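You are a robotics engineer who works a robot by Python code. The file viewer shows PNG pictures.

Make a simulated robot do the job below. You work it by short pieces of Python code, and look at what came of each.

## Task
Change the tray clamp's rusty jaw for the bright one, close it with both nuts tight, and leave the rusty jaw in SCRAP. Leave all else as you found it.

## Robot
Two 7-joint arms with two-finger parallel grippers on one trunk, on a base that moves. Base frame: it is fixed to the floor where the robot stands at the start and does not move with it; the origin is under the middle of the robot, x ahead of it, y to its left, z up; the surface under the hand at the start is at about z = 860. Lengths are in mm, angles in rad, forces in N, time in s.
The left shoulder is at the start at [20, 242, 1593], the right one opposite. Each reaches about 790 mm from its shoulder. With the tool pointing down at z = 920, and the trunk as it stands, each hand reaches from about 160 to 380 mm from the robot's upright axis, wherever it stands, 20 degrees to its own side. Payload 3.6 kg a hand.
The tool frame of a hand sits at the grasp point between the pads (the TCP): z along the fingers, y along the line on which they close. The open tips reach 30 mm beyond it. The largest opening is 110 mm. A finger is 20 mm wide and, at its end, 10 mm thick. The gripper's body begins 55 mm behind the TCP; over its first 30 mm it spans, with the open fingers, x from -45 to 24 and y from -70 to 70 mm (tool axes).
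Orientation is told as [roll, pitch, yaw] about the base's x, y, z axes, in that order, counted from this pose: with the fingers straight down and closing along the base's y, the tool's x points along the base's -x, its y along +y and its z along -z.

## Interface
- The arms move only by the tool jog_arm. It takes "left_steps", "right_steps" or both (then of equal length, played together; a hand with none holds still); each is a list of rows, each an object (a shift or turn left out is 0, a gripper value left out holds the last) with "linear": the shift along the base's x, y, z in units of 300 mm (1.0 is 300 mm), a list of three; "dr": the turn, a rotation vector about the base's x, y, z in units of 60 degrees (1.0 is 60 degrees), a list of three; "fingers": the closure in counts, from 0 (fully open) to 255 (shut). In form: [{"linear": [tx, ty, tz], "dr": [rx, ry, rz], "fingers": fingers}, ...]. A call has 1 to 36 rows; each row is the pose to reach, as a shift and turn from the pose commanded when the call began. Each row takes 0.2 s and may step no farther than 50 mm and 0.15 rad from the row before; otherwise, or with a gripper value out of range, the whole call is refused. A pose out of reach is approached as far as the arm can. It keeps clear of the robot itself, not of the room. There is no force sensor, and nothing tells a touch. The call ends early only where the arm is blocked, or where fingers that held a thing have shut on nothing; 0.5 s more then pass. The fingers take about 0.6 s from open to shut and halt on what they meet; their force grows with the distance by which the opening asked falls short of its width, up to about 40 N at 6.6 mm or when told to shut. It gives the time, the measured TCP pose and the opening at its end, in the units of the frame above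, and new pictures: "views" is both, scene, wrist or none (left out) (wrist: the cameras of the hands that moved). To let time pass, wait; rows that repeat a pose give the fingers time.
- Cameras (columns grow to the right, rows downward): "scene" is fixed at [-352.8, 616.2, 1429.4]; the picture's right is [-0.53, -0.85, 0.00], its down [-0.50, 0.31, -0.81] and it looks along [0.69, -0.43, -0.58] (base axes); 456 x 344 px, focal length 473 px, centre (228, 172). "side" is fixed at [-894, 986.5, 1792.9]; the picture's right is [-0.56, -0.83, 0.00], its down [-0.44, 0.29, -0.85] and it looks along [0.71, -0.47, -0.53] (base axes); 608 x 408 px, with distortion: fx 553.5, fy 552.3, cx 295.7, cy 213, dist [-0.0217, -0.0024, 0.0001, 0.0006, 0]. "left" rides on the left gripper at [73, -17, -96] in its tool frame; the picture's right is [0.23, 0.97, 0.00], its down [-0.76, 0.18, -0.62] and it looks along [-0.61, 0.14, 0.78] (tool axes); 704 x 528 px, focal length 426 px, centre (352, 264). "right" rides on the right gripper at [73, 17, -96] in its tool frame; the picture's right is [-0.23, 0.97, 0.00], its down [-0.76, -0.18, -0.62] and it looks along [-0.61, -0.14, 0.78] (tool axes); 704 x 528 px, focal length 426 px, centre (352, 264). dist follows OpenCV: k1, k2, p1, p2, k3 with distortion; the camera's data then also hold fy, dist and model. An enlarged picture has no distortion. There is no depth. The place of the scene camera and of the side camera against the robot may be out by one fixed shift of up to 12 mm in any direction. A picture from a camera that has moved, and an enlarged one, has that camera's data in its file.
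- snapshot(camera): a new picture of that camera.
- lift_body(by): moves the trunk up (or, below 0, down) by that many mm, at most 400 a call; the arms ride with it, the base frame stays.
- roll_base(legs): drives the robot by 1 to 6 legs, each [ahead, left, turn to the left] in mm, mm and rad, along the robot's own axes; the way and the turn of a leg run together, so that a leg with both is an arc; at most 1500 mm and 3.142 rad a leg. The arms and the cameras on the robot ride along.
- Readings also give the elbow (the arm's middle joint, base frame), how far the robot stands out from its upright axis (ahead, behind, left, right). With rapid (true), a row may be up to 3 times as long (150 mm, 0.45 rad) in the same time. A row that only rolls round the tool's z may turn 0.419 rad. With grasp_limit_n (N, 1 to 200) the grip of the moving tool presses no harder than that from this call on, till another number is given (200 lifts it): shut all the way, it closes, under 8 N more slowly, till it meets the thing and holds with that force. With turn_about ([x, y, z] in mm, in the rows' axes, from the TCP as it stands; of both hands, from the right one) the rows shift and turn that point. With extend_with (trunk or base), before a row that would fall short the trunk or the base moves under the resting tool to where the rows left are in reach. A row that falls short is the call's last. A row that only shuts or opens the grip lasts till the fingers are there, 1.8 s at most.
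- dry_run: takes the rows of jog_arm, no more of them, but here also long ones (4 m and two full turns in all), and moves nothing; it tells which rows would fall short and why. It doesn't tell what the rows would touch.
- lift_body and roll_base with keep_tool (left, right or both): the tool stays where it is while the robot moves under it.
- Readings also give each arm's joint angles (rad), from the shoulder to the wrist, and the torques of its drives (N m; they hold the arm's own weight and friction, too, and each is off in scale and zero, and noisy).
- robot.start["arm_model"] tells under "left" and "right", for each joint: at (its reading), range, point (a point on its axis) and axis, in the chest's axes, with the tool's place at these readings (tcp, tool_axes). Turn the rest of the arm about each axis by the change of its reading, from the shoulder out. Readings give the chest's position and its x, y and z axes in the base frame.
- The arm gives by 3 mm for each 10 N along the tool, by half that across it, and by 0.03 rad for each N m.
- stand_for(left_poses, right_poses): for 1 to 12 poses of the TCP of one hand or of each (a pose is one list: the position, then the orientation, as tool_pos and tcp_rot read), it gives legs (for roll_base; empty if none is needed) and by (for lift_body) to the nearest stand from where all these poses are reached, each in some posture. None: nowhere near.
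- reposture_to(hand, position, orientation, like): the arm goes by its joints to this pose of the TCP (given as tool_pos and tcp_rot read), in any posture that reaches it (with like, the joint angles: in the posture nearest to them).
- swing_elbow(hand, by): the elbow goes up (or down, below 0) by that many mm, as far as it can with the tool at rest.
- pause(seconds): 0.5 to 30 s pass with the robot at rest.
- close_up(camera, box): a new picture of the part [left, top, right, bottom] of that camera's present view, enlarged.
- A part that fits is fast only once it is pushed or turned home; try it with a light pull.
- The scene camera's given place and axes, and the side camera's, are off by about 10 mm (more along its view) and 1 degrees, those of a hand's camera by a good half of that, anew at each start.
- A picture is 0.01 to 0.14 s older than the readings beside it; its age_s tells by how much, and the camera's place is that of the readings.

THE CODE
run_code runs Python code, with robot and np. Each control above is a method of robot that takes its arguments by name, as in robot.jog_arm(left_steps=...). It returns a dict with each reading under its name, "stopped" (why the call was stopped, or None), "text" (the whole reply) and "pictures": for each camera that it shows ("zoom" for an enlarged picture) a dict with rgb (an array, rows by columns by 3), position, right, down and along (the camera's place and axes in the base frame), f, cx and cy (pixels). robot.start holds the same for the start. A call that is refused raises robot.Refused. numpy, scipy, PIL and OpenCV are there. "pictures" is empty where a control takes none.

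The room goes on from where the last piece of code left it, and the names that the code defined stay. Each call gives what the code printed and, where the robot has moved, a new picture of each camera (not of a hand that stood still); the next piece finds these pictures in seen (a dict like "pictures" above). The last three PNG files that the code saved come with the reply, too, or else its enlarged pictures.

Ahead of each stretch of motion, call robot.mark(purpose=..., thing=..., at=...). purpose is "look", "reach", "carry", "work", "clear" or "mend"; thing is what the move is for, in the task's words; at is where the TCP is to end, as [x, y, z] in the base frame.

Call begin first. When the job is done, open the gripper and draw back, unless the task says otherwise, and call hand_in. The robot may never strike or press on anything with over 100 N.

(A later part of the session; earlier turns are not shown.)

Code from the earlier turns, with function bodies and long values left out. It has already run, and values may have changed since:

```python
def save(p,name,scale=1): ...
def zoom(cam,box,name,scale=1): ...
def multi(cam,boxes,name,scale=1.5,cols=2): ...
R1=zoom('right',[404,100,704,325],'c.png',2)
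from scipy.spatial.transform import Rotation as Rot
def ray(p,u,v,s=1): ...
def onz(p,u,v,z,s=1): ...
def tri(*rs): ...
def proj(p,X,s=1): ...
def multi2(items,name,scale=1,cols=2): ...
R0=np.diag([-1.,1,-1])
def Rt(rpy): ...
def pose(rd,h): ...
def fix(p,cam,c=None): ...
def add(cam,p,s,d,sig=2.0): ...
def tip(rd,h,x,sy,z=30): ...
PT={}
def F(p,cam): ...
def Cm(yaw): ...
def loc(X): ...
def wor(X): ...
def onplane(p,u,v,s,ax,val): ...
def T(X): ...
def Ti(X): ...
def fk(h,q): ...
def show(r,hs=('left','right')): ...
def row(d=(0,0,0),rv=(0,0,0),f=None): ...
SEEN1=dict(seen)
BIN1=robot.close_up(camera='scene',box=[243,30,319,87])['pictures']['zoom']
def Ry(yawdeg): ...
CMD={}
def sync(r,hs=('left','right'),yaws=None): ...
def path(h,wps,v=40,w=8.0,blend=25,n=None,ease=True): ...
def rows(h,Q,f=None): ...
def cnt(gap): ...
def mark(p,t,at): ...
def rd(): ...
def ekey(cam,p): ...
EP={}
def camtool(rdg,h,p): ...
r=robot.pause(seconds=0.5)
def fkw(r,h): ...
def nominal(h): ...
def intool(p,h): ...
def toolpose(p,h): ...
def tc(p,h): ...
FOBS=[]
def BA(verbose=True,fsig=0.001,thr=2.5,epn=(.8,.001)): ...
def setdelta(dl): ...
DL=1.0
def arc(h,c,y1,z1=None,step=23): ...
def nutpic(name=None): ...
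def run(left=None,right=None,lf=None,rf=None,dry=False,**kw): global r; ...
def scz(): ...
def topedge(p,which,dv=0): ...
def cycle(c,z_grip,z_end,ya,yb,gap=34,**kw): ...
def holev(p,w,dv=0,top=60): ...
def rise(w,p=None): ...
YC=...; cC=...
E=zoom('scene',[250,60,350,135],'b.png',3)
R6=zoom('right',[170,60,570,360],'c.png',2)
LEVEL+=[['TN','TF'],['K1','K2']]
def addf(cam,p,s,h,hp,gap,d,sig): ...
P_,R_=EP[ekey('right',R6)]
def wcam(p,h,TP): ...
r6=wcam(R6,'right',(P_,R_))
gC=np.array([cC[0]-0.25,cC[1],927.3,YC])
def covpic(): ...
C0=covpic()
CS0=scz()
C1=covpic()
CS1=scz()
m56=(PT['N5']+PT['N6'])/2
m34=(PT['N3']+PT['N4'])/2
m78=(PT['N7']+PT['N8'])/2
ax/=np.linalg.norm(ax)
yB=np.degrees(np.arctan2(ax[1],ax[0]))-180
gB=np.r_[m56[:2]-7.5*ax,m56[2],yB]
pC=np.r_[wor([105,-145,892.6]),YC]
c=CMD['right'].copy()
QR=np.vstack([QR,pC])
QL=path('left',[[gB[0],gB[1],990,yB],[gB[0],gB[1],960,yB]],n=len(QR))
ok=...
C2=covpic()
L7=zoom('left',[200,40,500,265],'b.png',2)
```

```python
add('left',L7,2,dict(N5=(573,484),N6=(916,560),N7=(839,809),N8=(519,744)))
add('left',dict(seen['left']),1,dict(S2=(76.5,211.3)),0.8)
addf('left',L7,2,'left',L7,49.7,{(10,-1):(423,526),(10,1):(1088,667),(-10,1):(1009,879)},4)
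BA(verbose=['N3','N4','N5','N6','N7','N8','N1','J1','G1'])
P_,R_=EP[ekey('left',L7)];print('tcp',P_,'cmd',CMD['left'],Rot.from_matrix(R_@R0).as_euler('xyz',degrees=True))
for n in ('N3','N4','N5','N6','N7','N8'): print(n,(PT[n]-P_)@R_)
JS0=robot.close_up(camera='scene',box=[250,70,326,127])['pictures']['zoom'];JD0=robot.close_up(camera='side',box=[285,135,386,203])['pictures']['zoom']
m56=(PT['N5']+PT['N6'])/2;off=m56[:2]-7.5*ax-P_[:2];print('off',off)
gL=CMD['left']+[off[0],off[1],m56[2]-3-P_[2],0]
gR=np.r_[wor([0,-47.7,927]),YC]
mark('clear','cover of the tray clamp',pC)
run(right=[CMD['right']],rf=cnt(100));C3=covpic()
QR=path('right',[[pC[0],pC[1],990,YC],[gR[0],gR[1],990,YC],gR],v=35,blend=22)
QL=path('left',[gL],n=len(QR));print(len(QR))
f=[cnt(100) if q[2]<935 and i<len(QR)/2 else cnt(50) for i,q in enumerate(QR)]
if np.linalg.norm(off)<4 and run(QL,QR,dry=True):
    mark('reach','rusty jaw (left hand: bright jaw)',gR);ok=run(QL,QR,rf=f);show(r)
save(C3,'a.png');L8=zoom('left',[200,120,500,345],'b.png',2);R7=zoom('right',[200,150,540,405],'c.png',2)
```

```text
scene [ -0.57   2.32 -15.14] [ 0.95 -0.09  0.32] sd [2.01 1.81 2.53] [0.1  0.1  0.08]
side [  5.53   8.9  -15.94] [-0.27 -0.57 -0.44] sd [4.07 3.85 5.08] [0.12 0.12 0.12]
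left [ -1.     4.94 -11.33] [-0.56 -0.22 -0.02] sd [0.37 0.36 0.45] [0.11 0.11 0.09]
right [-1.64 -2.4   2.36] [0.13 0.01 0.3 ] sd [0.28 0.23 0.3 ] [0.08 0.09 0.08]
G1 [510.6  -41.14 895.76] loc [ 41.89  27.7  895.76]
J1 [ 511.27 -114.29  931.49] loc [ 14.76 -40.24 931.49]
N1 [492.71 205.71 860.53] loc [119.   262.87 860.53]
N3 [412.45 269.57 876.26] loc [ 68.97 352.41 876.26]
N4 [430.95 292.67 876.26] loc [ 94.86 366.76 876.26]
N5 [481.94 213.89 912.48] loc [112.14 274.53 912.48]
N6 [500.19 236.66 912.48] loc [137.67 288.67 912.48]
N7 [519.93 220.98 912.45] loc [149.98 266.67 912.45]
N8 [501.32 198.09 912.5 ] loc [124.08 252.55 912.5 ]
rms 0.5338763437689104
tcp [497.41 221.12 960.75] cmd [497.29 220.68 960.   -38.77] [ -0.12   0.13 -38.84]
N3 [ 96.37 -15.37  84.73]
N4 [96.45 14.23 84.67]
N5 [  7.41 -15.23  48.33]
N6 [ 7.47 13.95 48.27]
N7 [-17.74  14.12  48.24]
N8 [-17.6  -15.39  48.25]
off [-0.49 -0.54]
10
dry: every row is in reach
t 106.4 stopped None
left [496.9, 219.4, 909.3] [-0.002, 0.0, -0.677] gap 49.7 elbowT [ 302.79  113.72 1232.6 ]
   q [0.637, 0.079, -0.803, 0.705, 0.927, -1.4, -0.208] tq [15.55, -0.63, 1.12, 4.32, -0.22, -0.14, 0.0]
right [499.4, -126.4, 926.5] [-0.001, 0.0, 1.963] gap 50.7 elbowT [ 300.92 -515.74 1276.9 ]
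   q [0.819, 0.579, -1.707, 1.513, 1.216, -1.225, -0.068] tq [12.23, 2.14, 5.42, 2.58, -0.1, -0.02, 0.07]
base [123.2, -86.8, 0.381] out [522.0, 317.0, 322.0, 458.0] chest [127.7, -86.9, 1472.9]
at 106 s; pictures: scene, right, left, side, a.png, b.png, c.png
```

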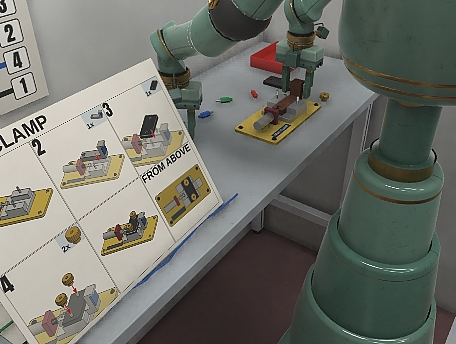

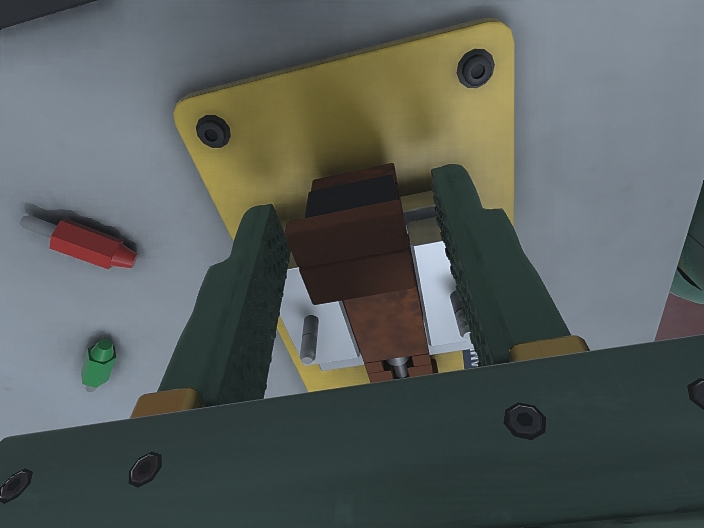

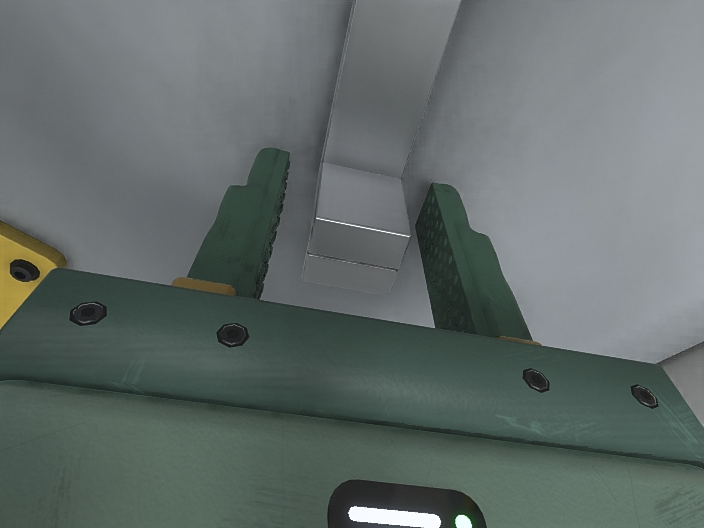

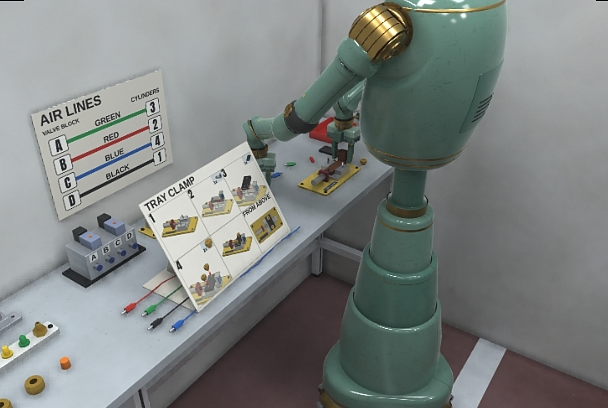

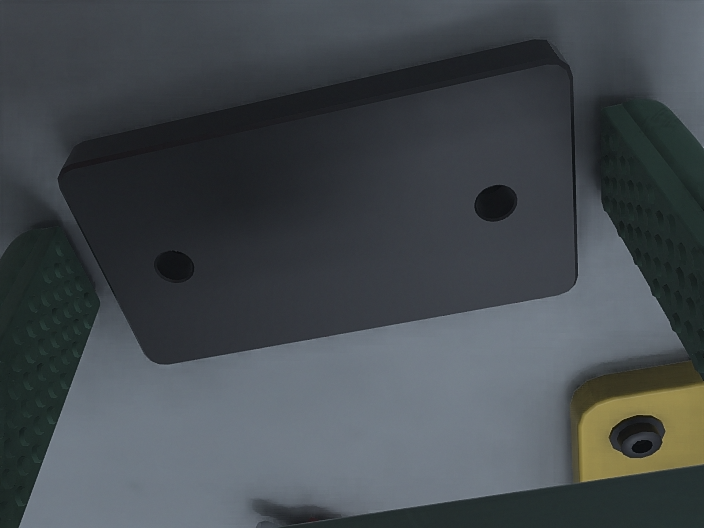

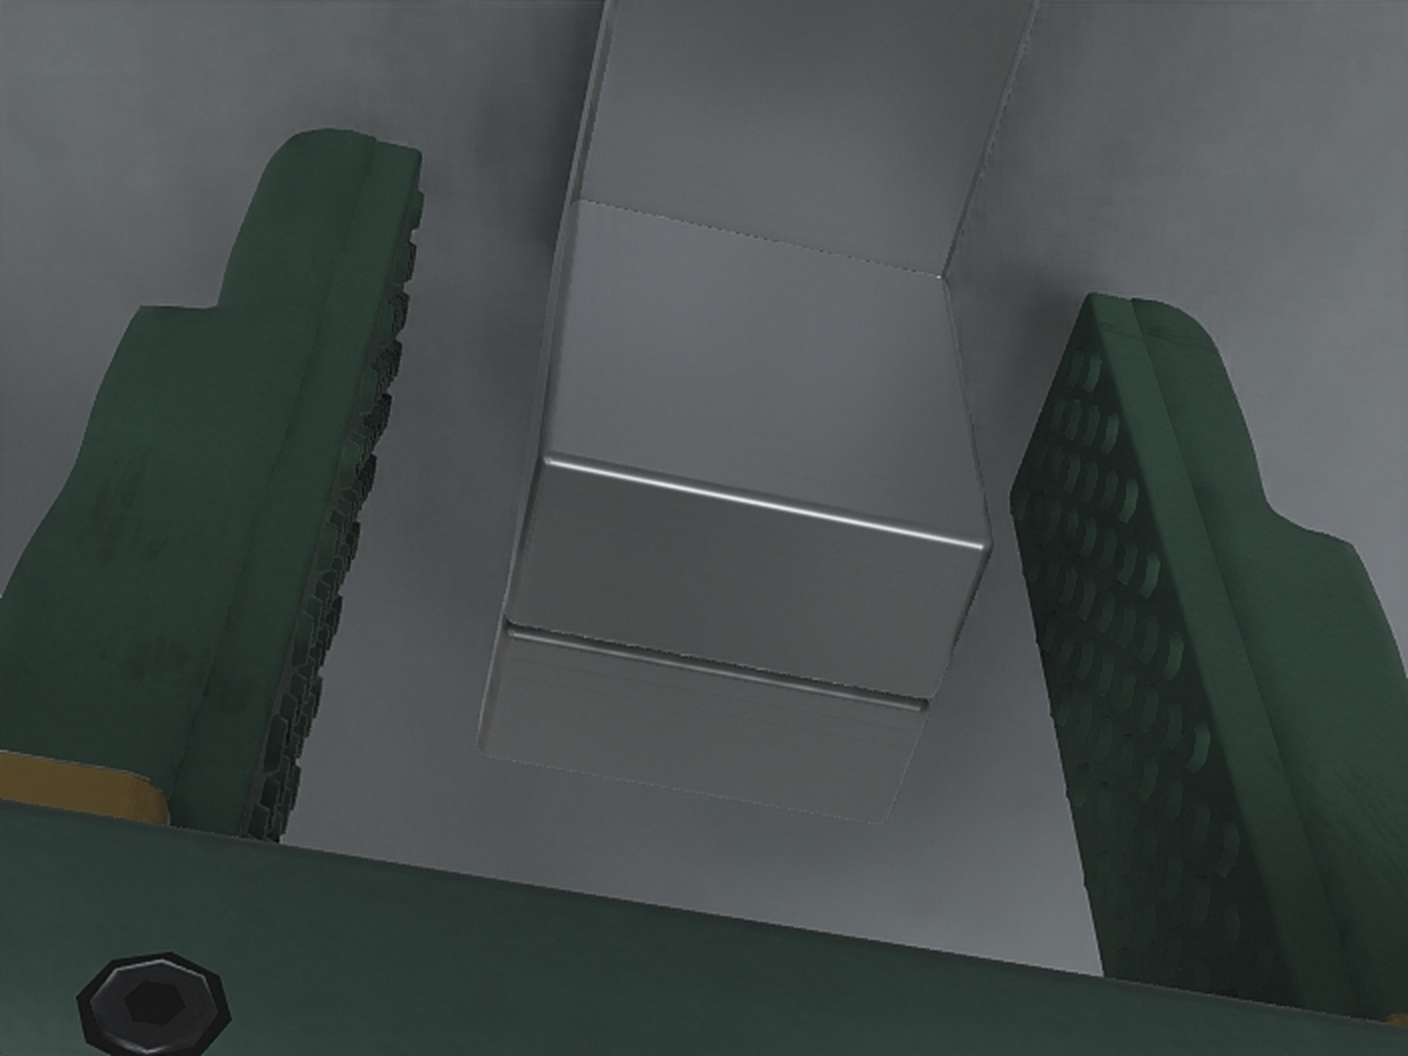

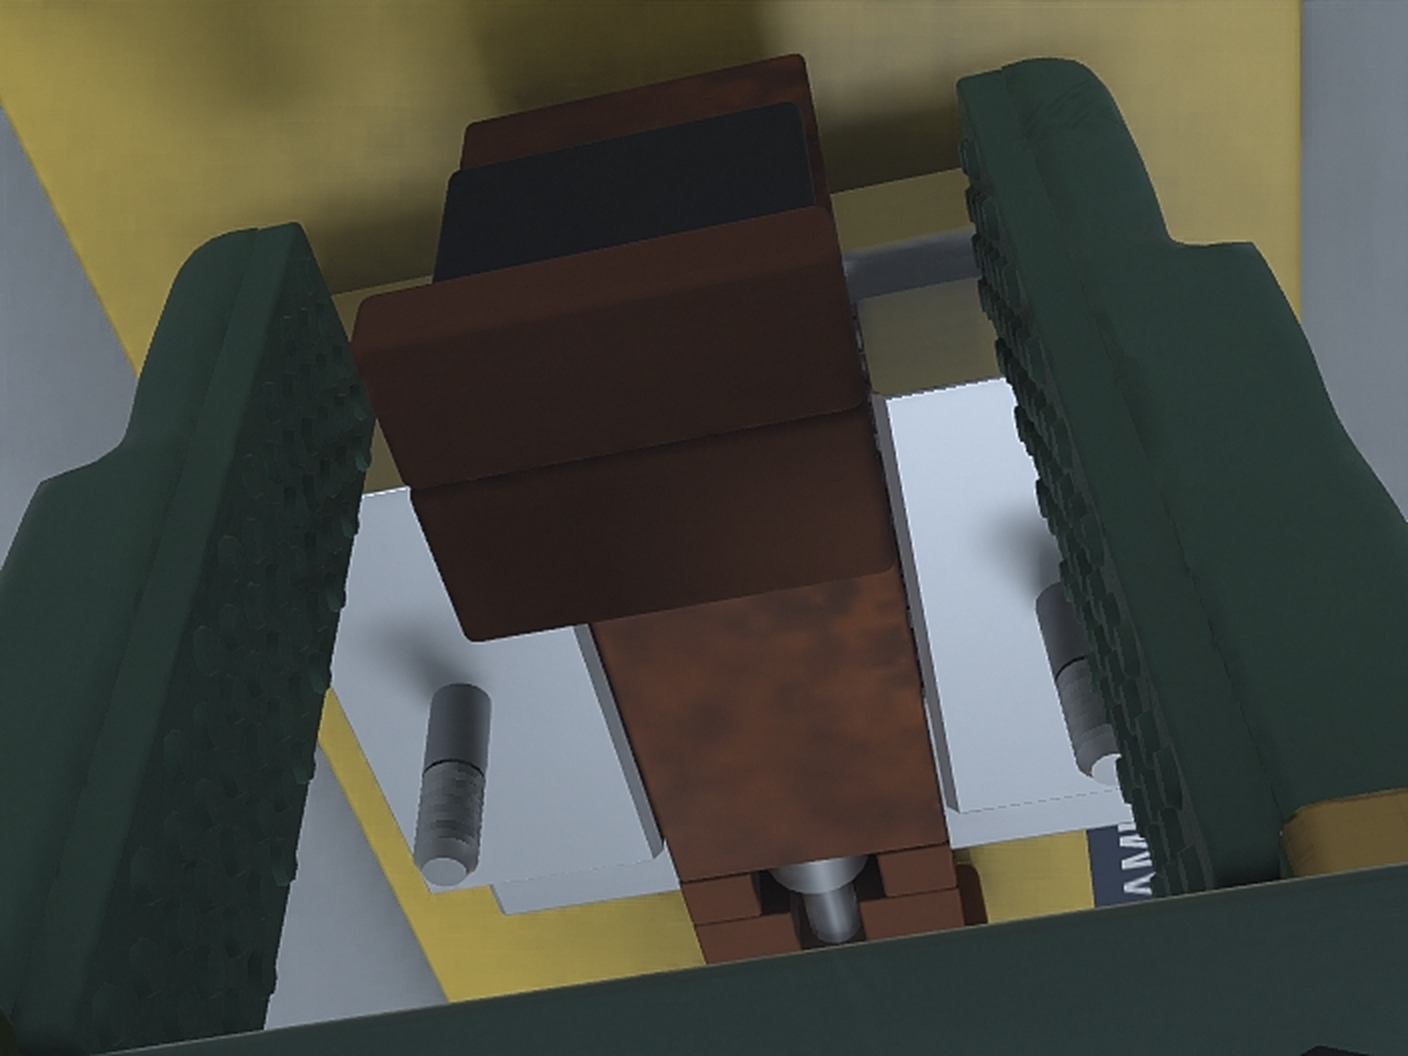

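```python
add('left',L8,2,dict(N5=(544,458),N6=(993,547),N7=(884,827),N8=(477,753)),3)
add('left',dict(seen['left']),1,dict(S2=(21.5,273)),0.8)
add('right',R7,2,dict(J1=(468,643),J4=(897,568),TF=(443,870.5),B3=(504,914)),3)
add('right',dict(seen['right']),1,dict(S4=(211,135),S3=(478.5,70.5)),0.8)
def ljp(): return robot.close_up(camera='left',box=[150,0,550,300])['pictures']['zoom']
def rjp(): return robot.close_up(camera='right',box=[200,150,540,405])['pictures']['zoom']
mark('carry','rusty jaw (left hand: bright jaw)',gR+[0,0,32,0])
ok=run([gL],[gR],lf=255,rf=255,grasp_limit_n=40);print(r['left_finger_gap'],r['right_finger_gap'])
LJ0=ljp();RJ0=rjp()
if ok and 26<r['left_finger_gap']<31 and 26<r['right_finger_gap']<31:
    zs=(4,12,23,32)
    ok=run([gL+[0,0,z,0] for z in zs],[gR+[0,0,z,0] for z in zs]);show(r)
LJ1=ljp();RJ1=rjp()
save({'rgb':np.vstack([np.hstack([LJ0['rgb'],LJ1['rgb']]),np.hstack([RJ0['rgb'],RJ1['rgb']])])},'a.png')
JS1=zoom('scene',[250,70,326,127],'b.png',3);save(BIN1,'c.png',3)
```

```text
29.9 29.8
t 109.1 stopped None
left [498.6, 219.9, 940.5] [-0.003, -0.002, -0.678] gap 29.9 elbowT [ 294.21  133.12 1229.1 ]
   q [0.6, 0.138, -0.768, 0.922, 0.976, -1.583, -0.093] tq [18.6, -1.24, 1.92, 5.8, -0.34, -0.28, 0.08]
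right [499.2, -125.6, 960.0] [0.0, 0.006, 1.964] gap 29.8 elbowT [ 304.9  -530.02 1292.9 ]
   q [0.864, 0.628, -1.7, 1.635, 1.258, -1.316, 0.002] tq [13.84, 0.8, 6.89, 3.9, 0.05, 0.16, 0.04]
base [123.2, -86.8, 0.381] out [522.0, 317.0, 342.0, 470.0] chest [129.1, -85.8, 1473.1]
at 109 s; pictures: scene, right, left, side, a.png, b.png, c.png
```

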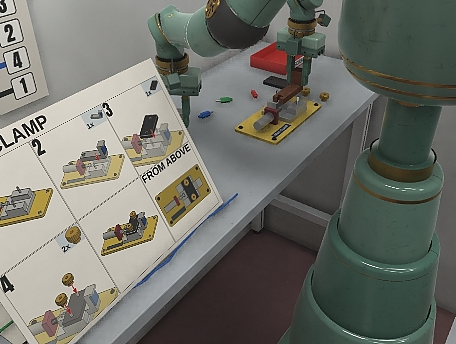

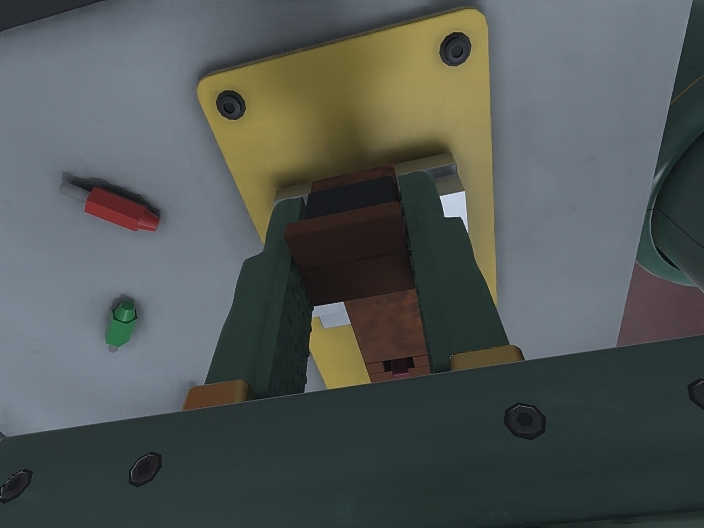

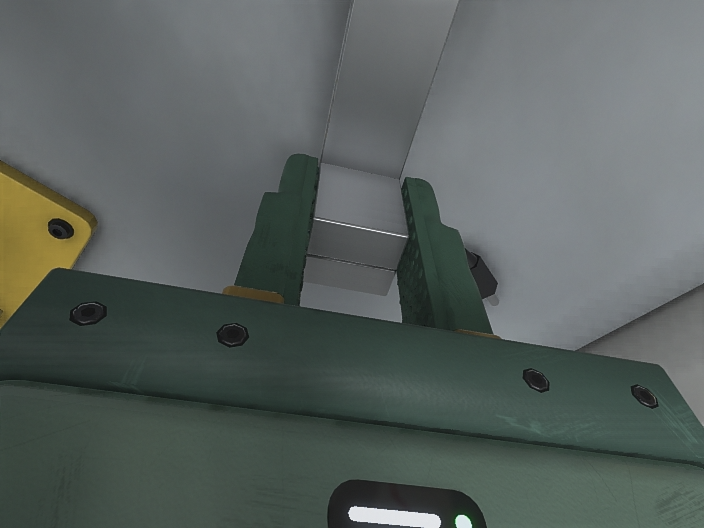

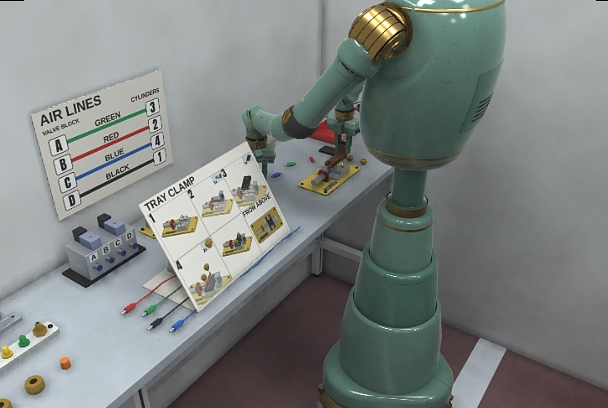

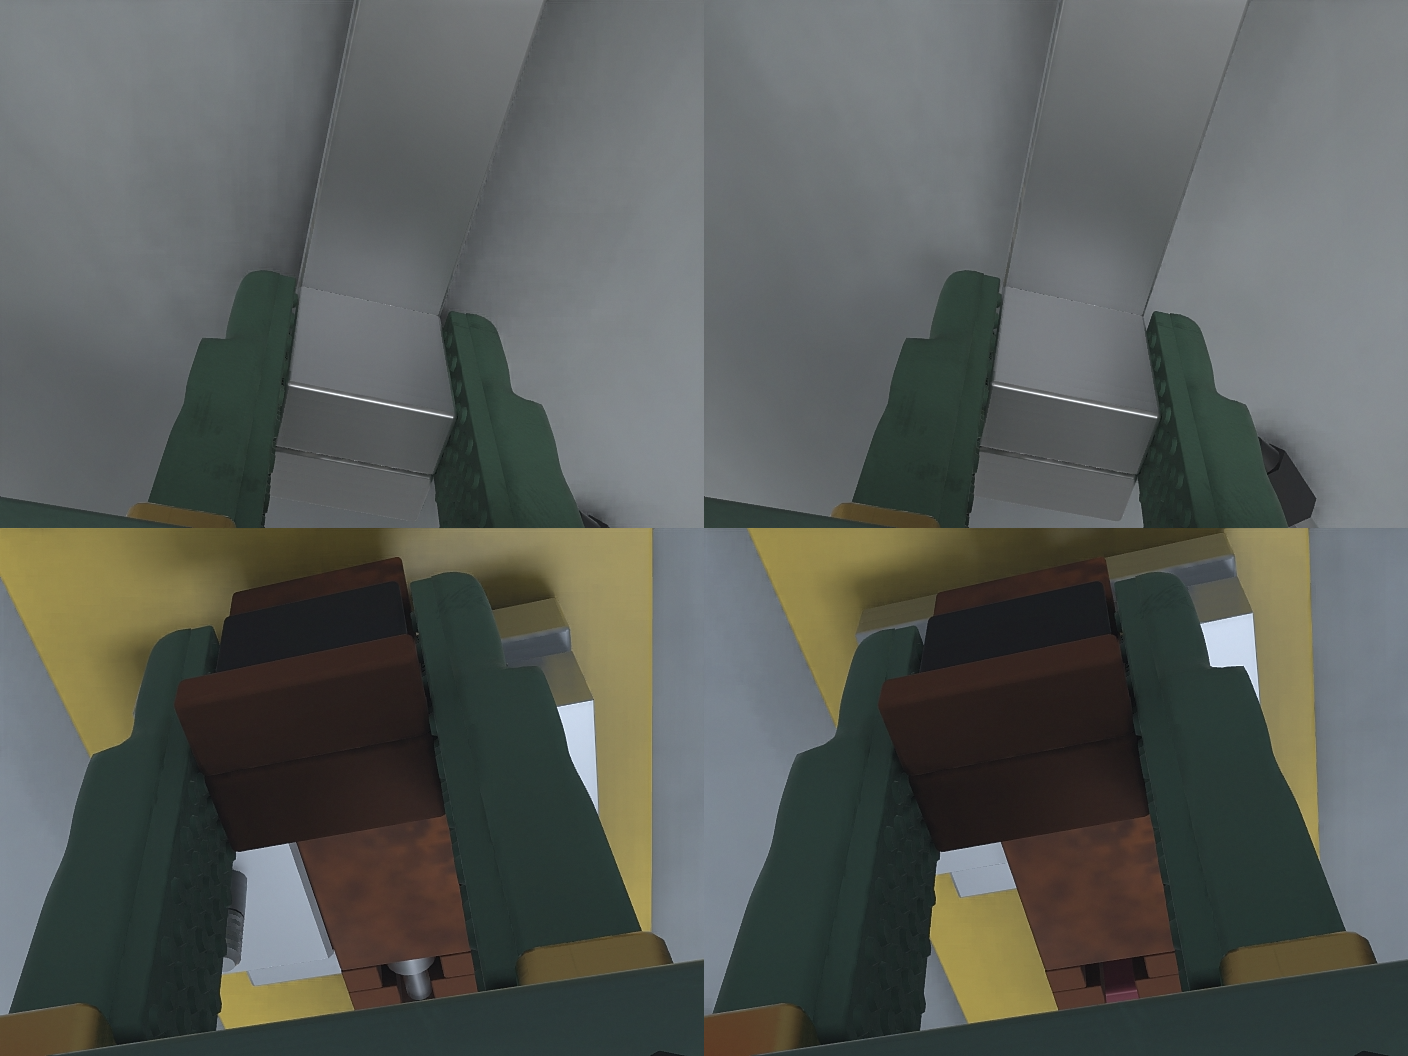

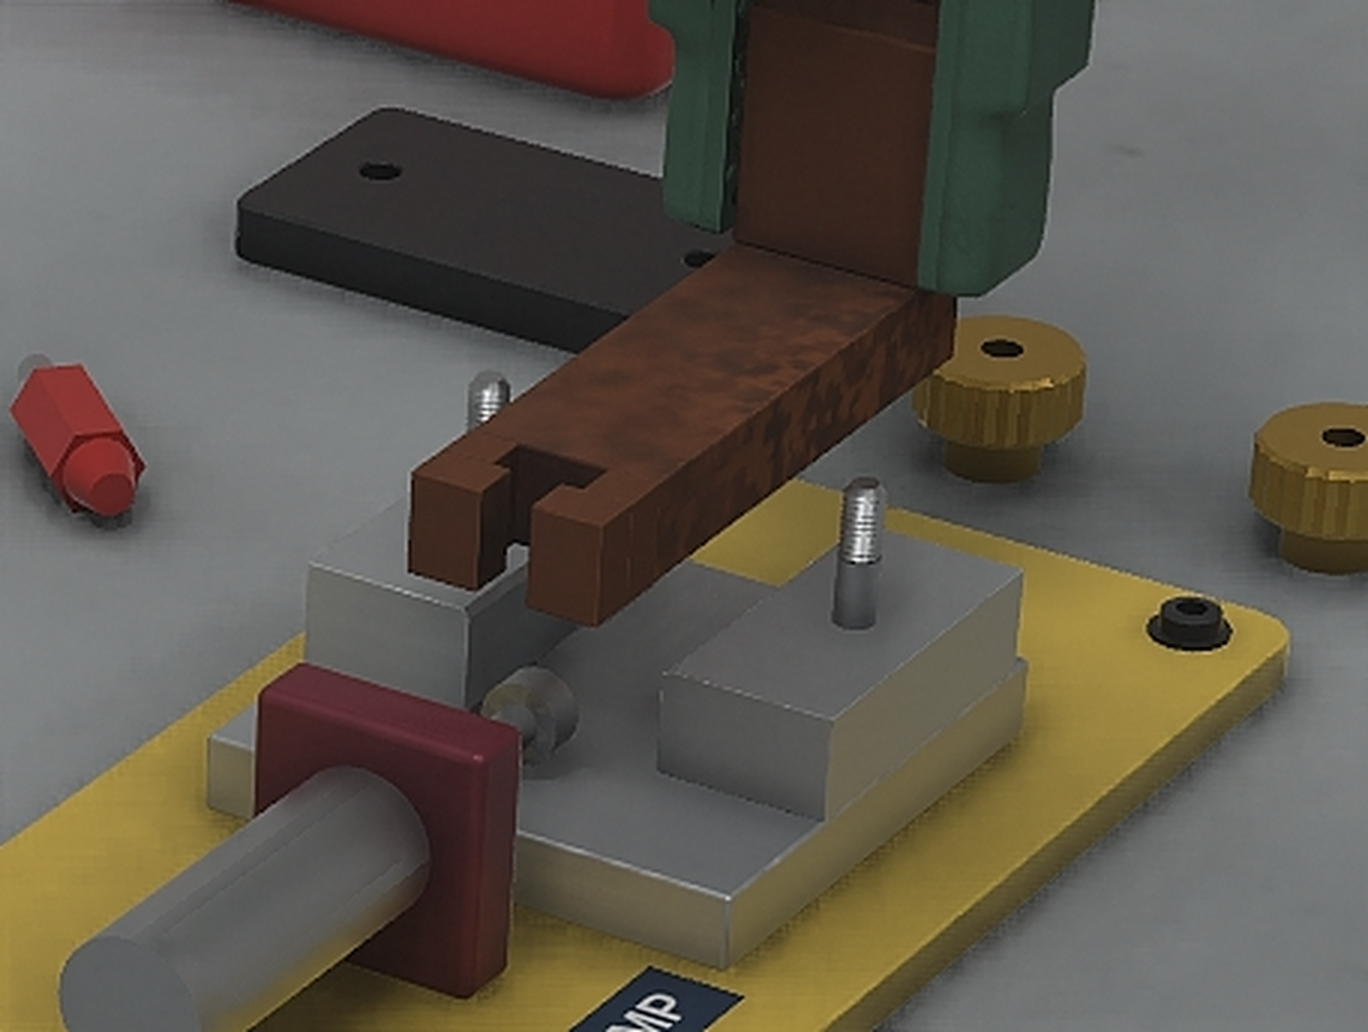

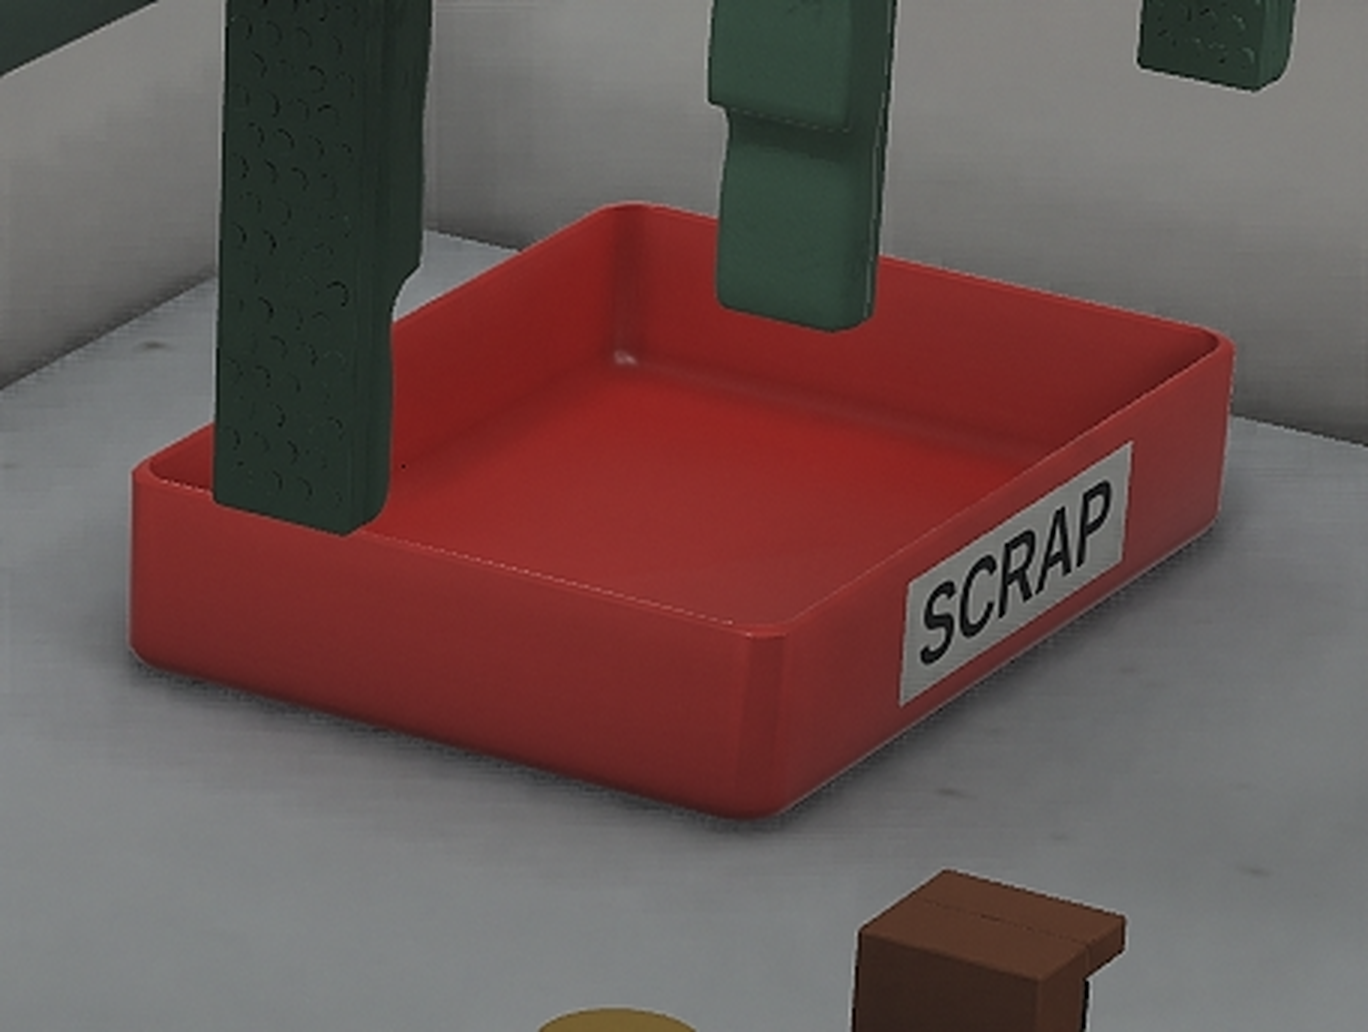

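```python
add('scene',JS1,3,dict(TF=(490,376),TN=(865,482),G1=(309,564),G3=(833,718),G4=(1022,571),B1=(728,896),B3=(207,737),B2=(1027,661),S3=(1192,607)))
BA(verbose=['TN','TF','N5','N6','G1','J1','J4','B1'])
b1=F(BIN1,'scene')
print('floor',T(onz(b1,755,820,861,3)),T(onz(b1,131,655,862,3)),T(onz(b1,1218,522,862,3)))
for z in (893,896): print(z,[T(onz(b1,u,v,z,3)) for u,v in [(762,637),(133,472),(628,203),(1235,345)]])
rr1=F(SEEN1['right'],'right');print([T(onz(rr1,u,v,895)) for u,v in [(37,305),(279,368)]], 'wall',T(onz(rr1,0,277,861)))
tR=np.r_[Ti([580,-566,1036]),80];tL=np.r_[wor([0,-47.7,1078]),YC-180]
cR=CMD['right'].copy();cL=CMD['left'].copy()
WR=[[cR[0],cR[1],1000,YC],[*Ti([530,-400,1036]),100],tR];WL=[[*Ti([525,-40,1020]),-45],tL]
QR=path('right',WR,v=36,blend=40);QL=path('left',WL,v=33,blend=50,n=len(QR));QR=path('right',WR,v=36,blend=40,n=len(QL))
print(len(QL),np.linalg.norm((QL-QR)[:,:2],axis=1).min());run(QL,QR,dry=True)
sh=np.array([104,-372,1473])
for q in QR:
    w=T(q[:3])+[0,0,190];d=np.linalg.norm(w-sh);u=(w-sh)/d;rad=np.sqrt(max(301.5**2-(d/2)**2,0));print(round(d),round((sh+0.52*(w-sh))[1]-rad*np.sqrt(1-u[1]**2)-72),end=' | ')
```

```text
scene [ -0.88   2.67 -15.41] [ 0.97 -0.08  0.36] sd [1.93 1.67 2.39] [0.09 0.09 0.07]
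side [  5.16   9.3  -17.03] [-0.26 -0.57 -0.41] sd [4.02 3.77 4.94] [0.12 0.12 0.12]
left [ -0.96   4.83 -11.43] [-0.61 -0.24 -0.01] sd [0.36 0.34 0.44] [0.1  0.11 0.09]
right [-1.64 -2.44  2.37] [0.11 0.   0.32] sd [0.26 0.22 0.3 ] [0.07 0.09 0.08]
B1 [423.46 -48.96 879.23] loc [-41.7   53.52 879.23]
G1 [510.79 -41.23 895.55] loc [ 42.03  27.54 895.55]
J1 [ 511.38 -114.43  931.46] loc [ 14.81 -40.42 931.46]
J4 [ 483.9  -125.58  931.46] loc [-14.85 -40.3  931.46]
N5 [482.11 213.97 912.65] loc [112.33 274.54 912.65]
N6 [500.37 236.68 912.66] loc [137.84 288.62 912.66]
TF [510.29 -71.28 916.76] loc [ 30.17  -0.08 916.76]
TN [454.54 -94.05 916.8 ] loc [-30.05   0.01 916.8 ]
rms 0.5244359036461789
  out ('left', 'G1', (750, 741)) [ 5.17 -1.48]
floor [ 539.5  -470.42  861.  ] [ 663.4  -468.67  862.  ] [ 536.53 -631.69  862.  ]
893 [array([ 540.55, -470.56,  893.  ]), array([ 666.81, -473.3 ,  893.  ]), array([ 665.48, -638.71,  893.  ]), array([ 538.77, -636.29,  893.  ])]
896 [array([ 537.01, -464.  ,  896.  ]), array([ 662.57, -466.74,  896.  ]), array([ 661.25, -631.23,  896.  ]), array([ 535.25, -628.82,  896.  ])]
[array([ 538.19, -632.25,  895.  ]), array([ 663.03, -467.44,  895.  ])] wall [ 524.59 -681.83  861.  ]
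13 269.7077975012643
dry: every row is in reach
441 -614 | 432 -624 | 441 -629 | 453 -632 | 467 -634 | 482 -634 | 496 -637 | 508 -641 | 520 -645 | 533 -646 | 548 -645 | 564 -640 | 570 -637 |
at 109 s; pictures: scene, side
```

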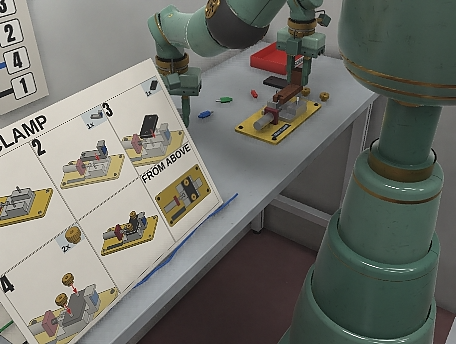

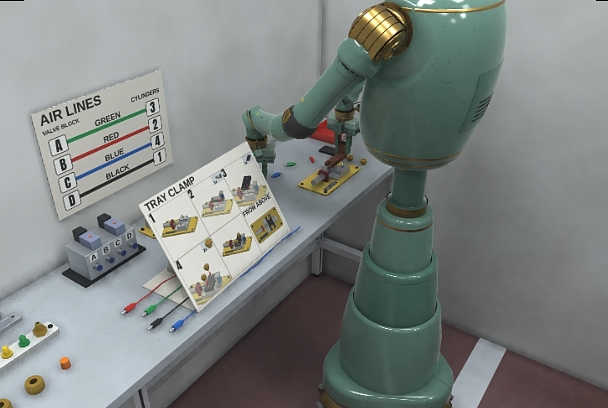

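```python
tR=np.r_[Ti([578,-570,1040]),76];tL=np.r_[wor([0,-47.7,1085]),YC-180]
WR=[[cR[0],cR[1],1000,YC],[*Ti([530,-400,1040]),98],tR];WL=[[*Ti([525,-40,1020]),-45],tL]
QR=path('right',WR,v=34,blend=40);QL=path('left',WL,v=32,blend=50,n=len(QR));QR=path('right',WR,v=34,blend=40,n=len(QL))
if run(QL,QR,dry=True):
    mark('carry','rusty jaw (left hand: bright jaw)',Ti([578,-570,911]));ok=run(QL,QR);show(r)
zoom('scene',[230,0,380,113],'a.png',2.5)
```

```text
dry: every row is in reach
t 113.8 stopped None
left [500.7, -127.2, 1084.4] [-0.002, -0.003, -1.18] gap 29.9 elbowT [ 332.77  -31.41 1310.2 ]
   q [0.956, -0.382, -1.489, 0.979, 1.487, -1.812, 0.363] tq [15.66, -8.26, 3.84, 4.58, -0.26, -0.16, 0.03]
right [751.2, -307.8, 1040.0] [0.003, -0.001, 1.327] gap 29.8 elbowT [ 313.14 -567.12 1355.  ]
   q [1.065, 0.77, -1.47, 0.867, 1.834, -1.342, -0.463] tq [17.83, 4.83, 6.47, -0.11, 0.17, 0.2, 0.03]
base [123.2, -86.8, 0.381] out [559.0, 317.0, 310.0, 513.0] chest [128.3, -86.4, 1472.8]
at 114 s; pictures: scene, right, left, side, a.png
```

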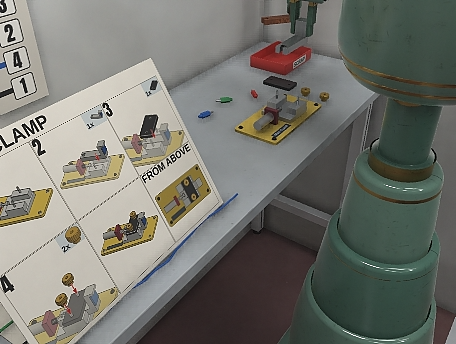

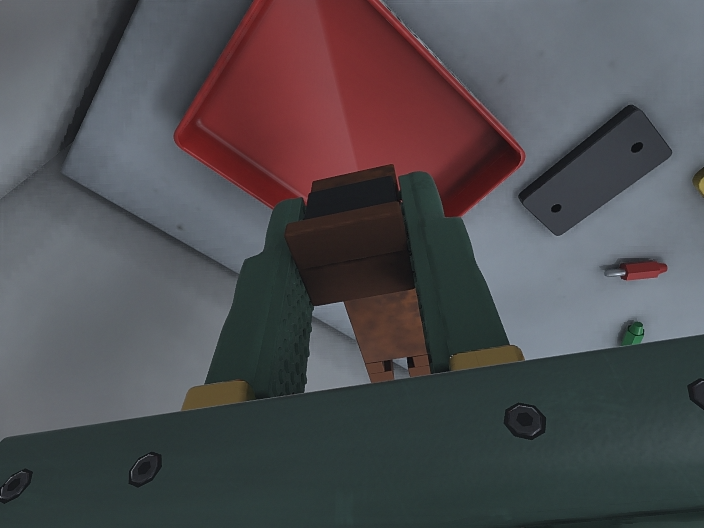

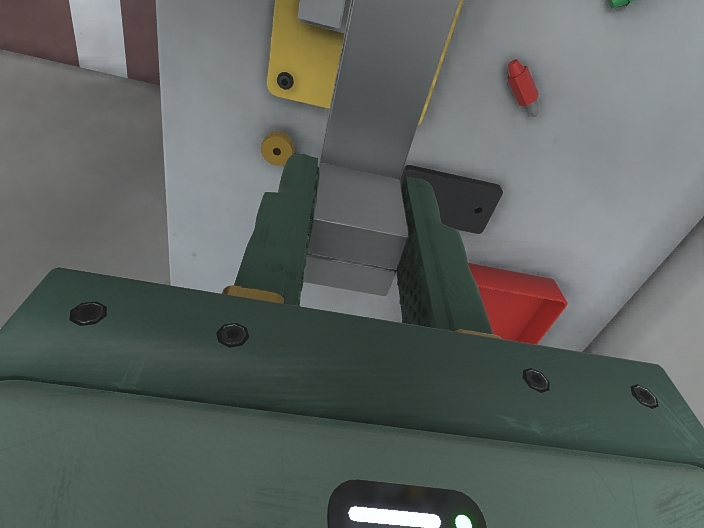

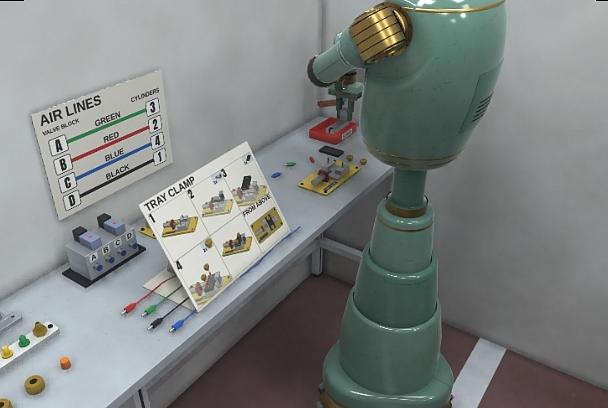

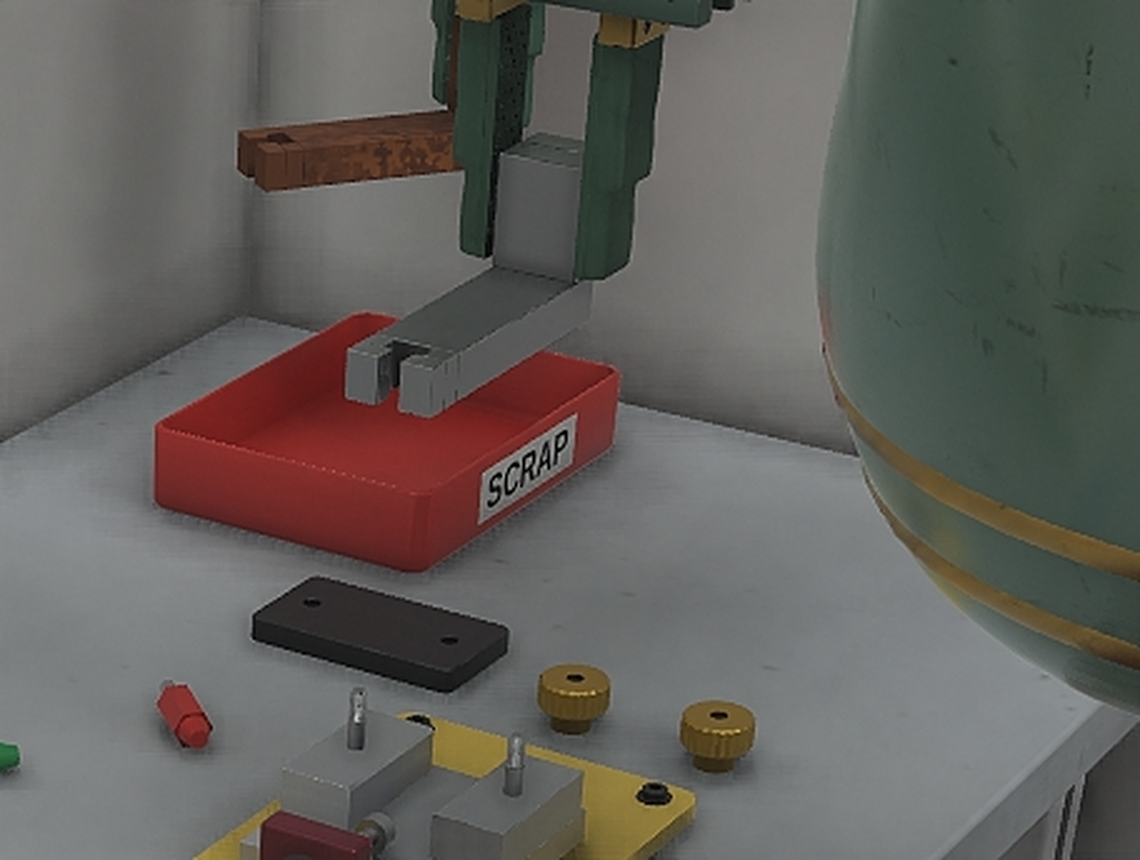

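```python
rr2=F(seen['right'],'right');cs=[T(onz(rr2,u,v,895)) for u,v in [(174,136),(526,157),(455,217)]];print(cs,'floor',T(onz(rr2,198,122,864)),'wall',T(onz(rr2,62,173,861)))
HS0=robot.close_up(camera='scene',box=[250,70,326,127])['pictures']['zoom']
if abs(cs[1][0]-539)<6 and abs(cs[1][1]+469)<6:
    mark('carry','rusty jaw (left hand: bright jaw)',Ti([578,-570,920]))
    r=robot.lift_body(by=-120);show(r);print(r['chest axes'],[l for l in r['text'].split('\n') if 'reach' in l or 'short' in l])
zoom('scene',[235,25,335,100],'a.png',2.5);JS2=zoom('scene',[250,60,326,117],'b.png',3);L9=zoom('left',[150,0,550,300],'c.png',2)
```

```text
[array([ 659.82, -637.55,  895.  ]), array([ 536.9 , -471.66,  895.  ]), array([ 592.2 , -472.13,  895.  ])] floor [ 659.36 -632.02  864.  ] wall [ 753.86 -687.    861.  ]
t 115.9 stopped None
left [500.4, -127.6, 966.7] [-0.001, 0.002, -1.181] gap 29.9 elbowT [ 346.39  -29.54 1189.2 ]
   q [0.977, -0.374, -1.492, 1.031, 1.492, -1.85, 0.417] tq [15.24, -8.17, 3.87, 3.73, -0.33, -0.16, -0.04]
right [750.7, -308.2, 921.7] [0.003, -0.001, 1.327] gap 29.8 elbowT [ 300.35 -566.41 1194.4 ]
   q [0.841, 0.752, -0.918, 0.963, 1.56, -1.583, -0.387] tq [17.12, 6.78, 5.82, 2.75, -0.04, 0.15, 0.01]
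base [123.2, -86.8, 0.381] out [559.0, 317.0, 310.0, 515.0] chest [138.9, -82.7, 1352.2]
[[0.9271, 0.3727, -0.0406], [-0.373, 0.9278, 0.0005], [0.0379, 0.0147, 0.9992]] []
at 116 s; pictures: scene, right, left, side, a.png, b.png, c.png
```

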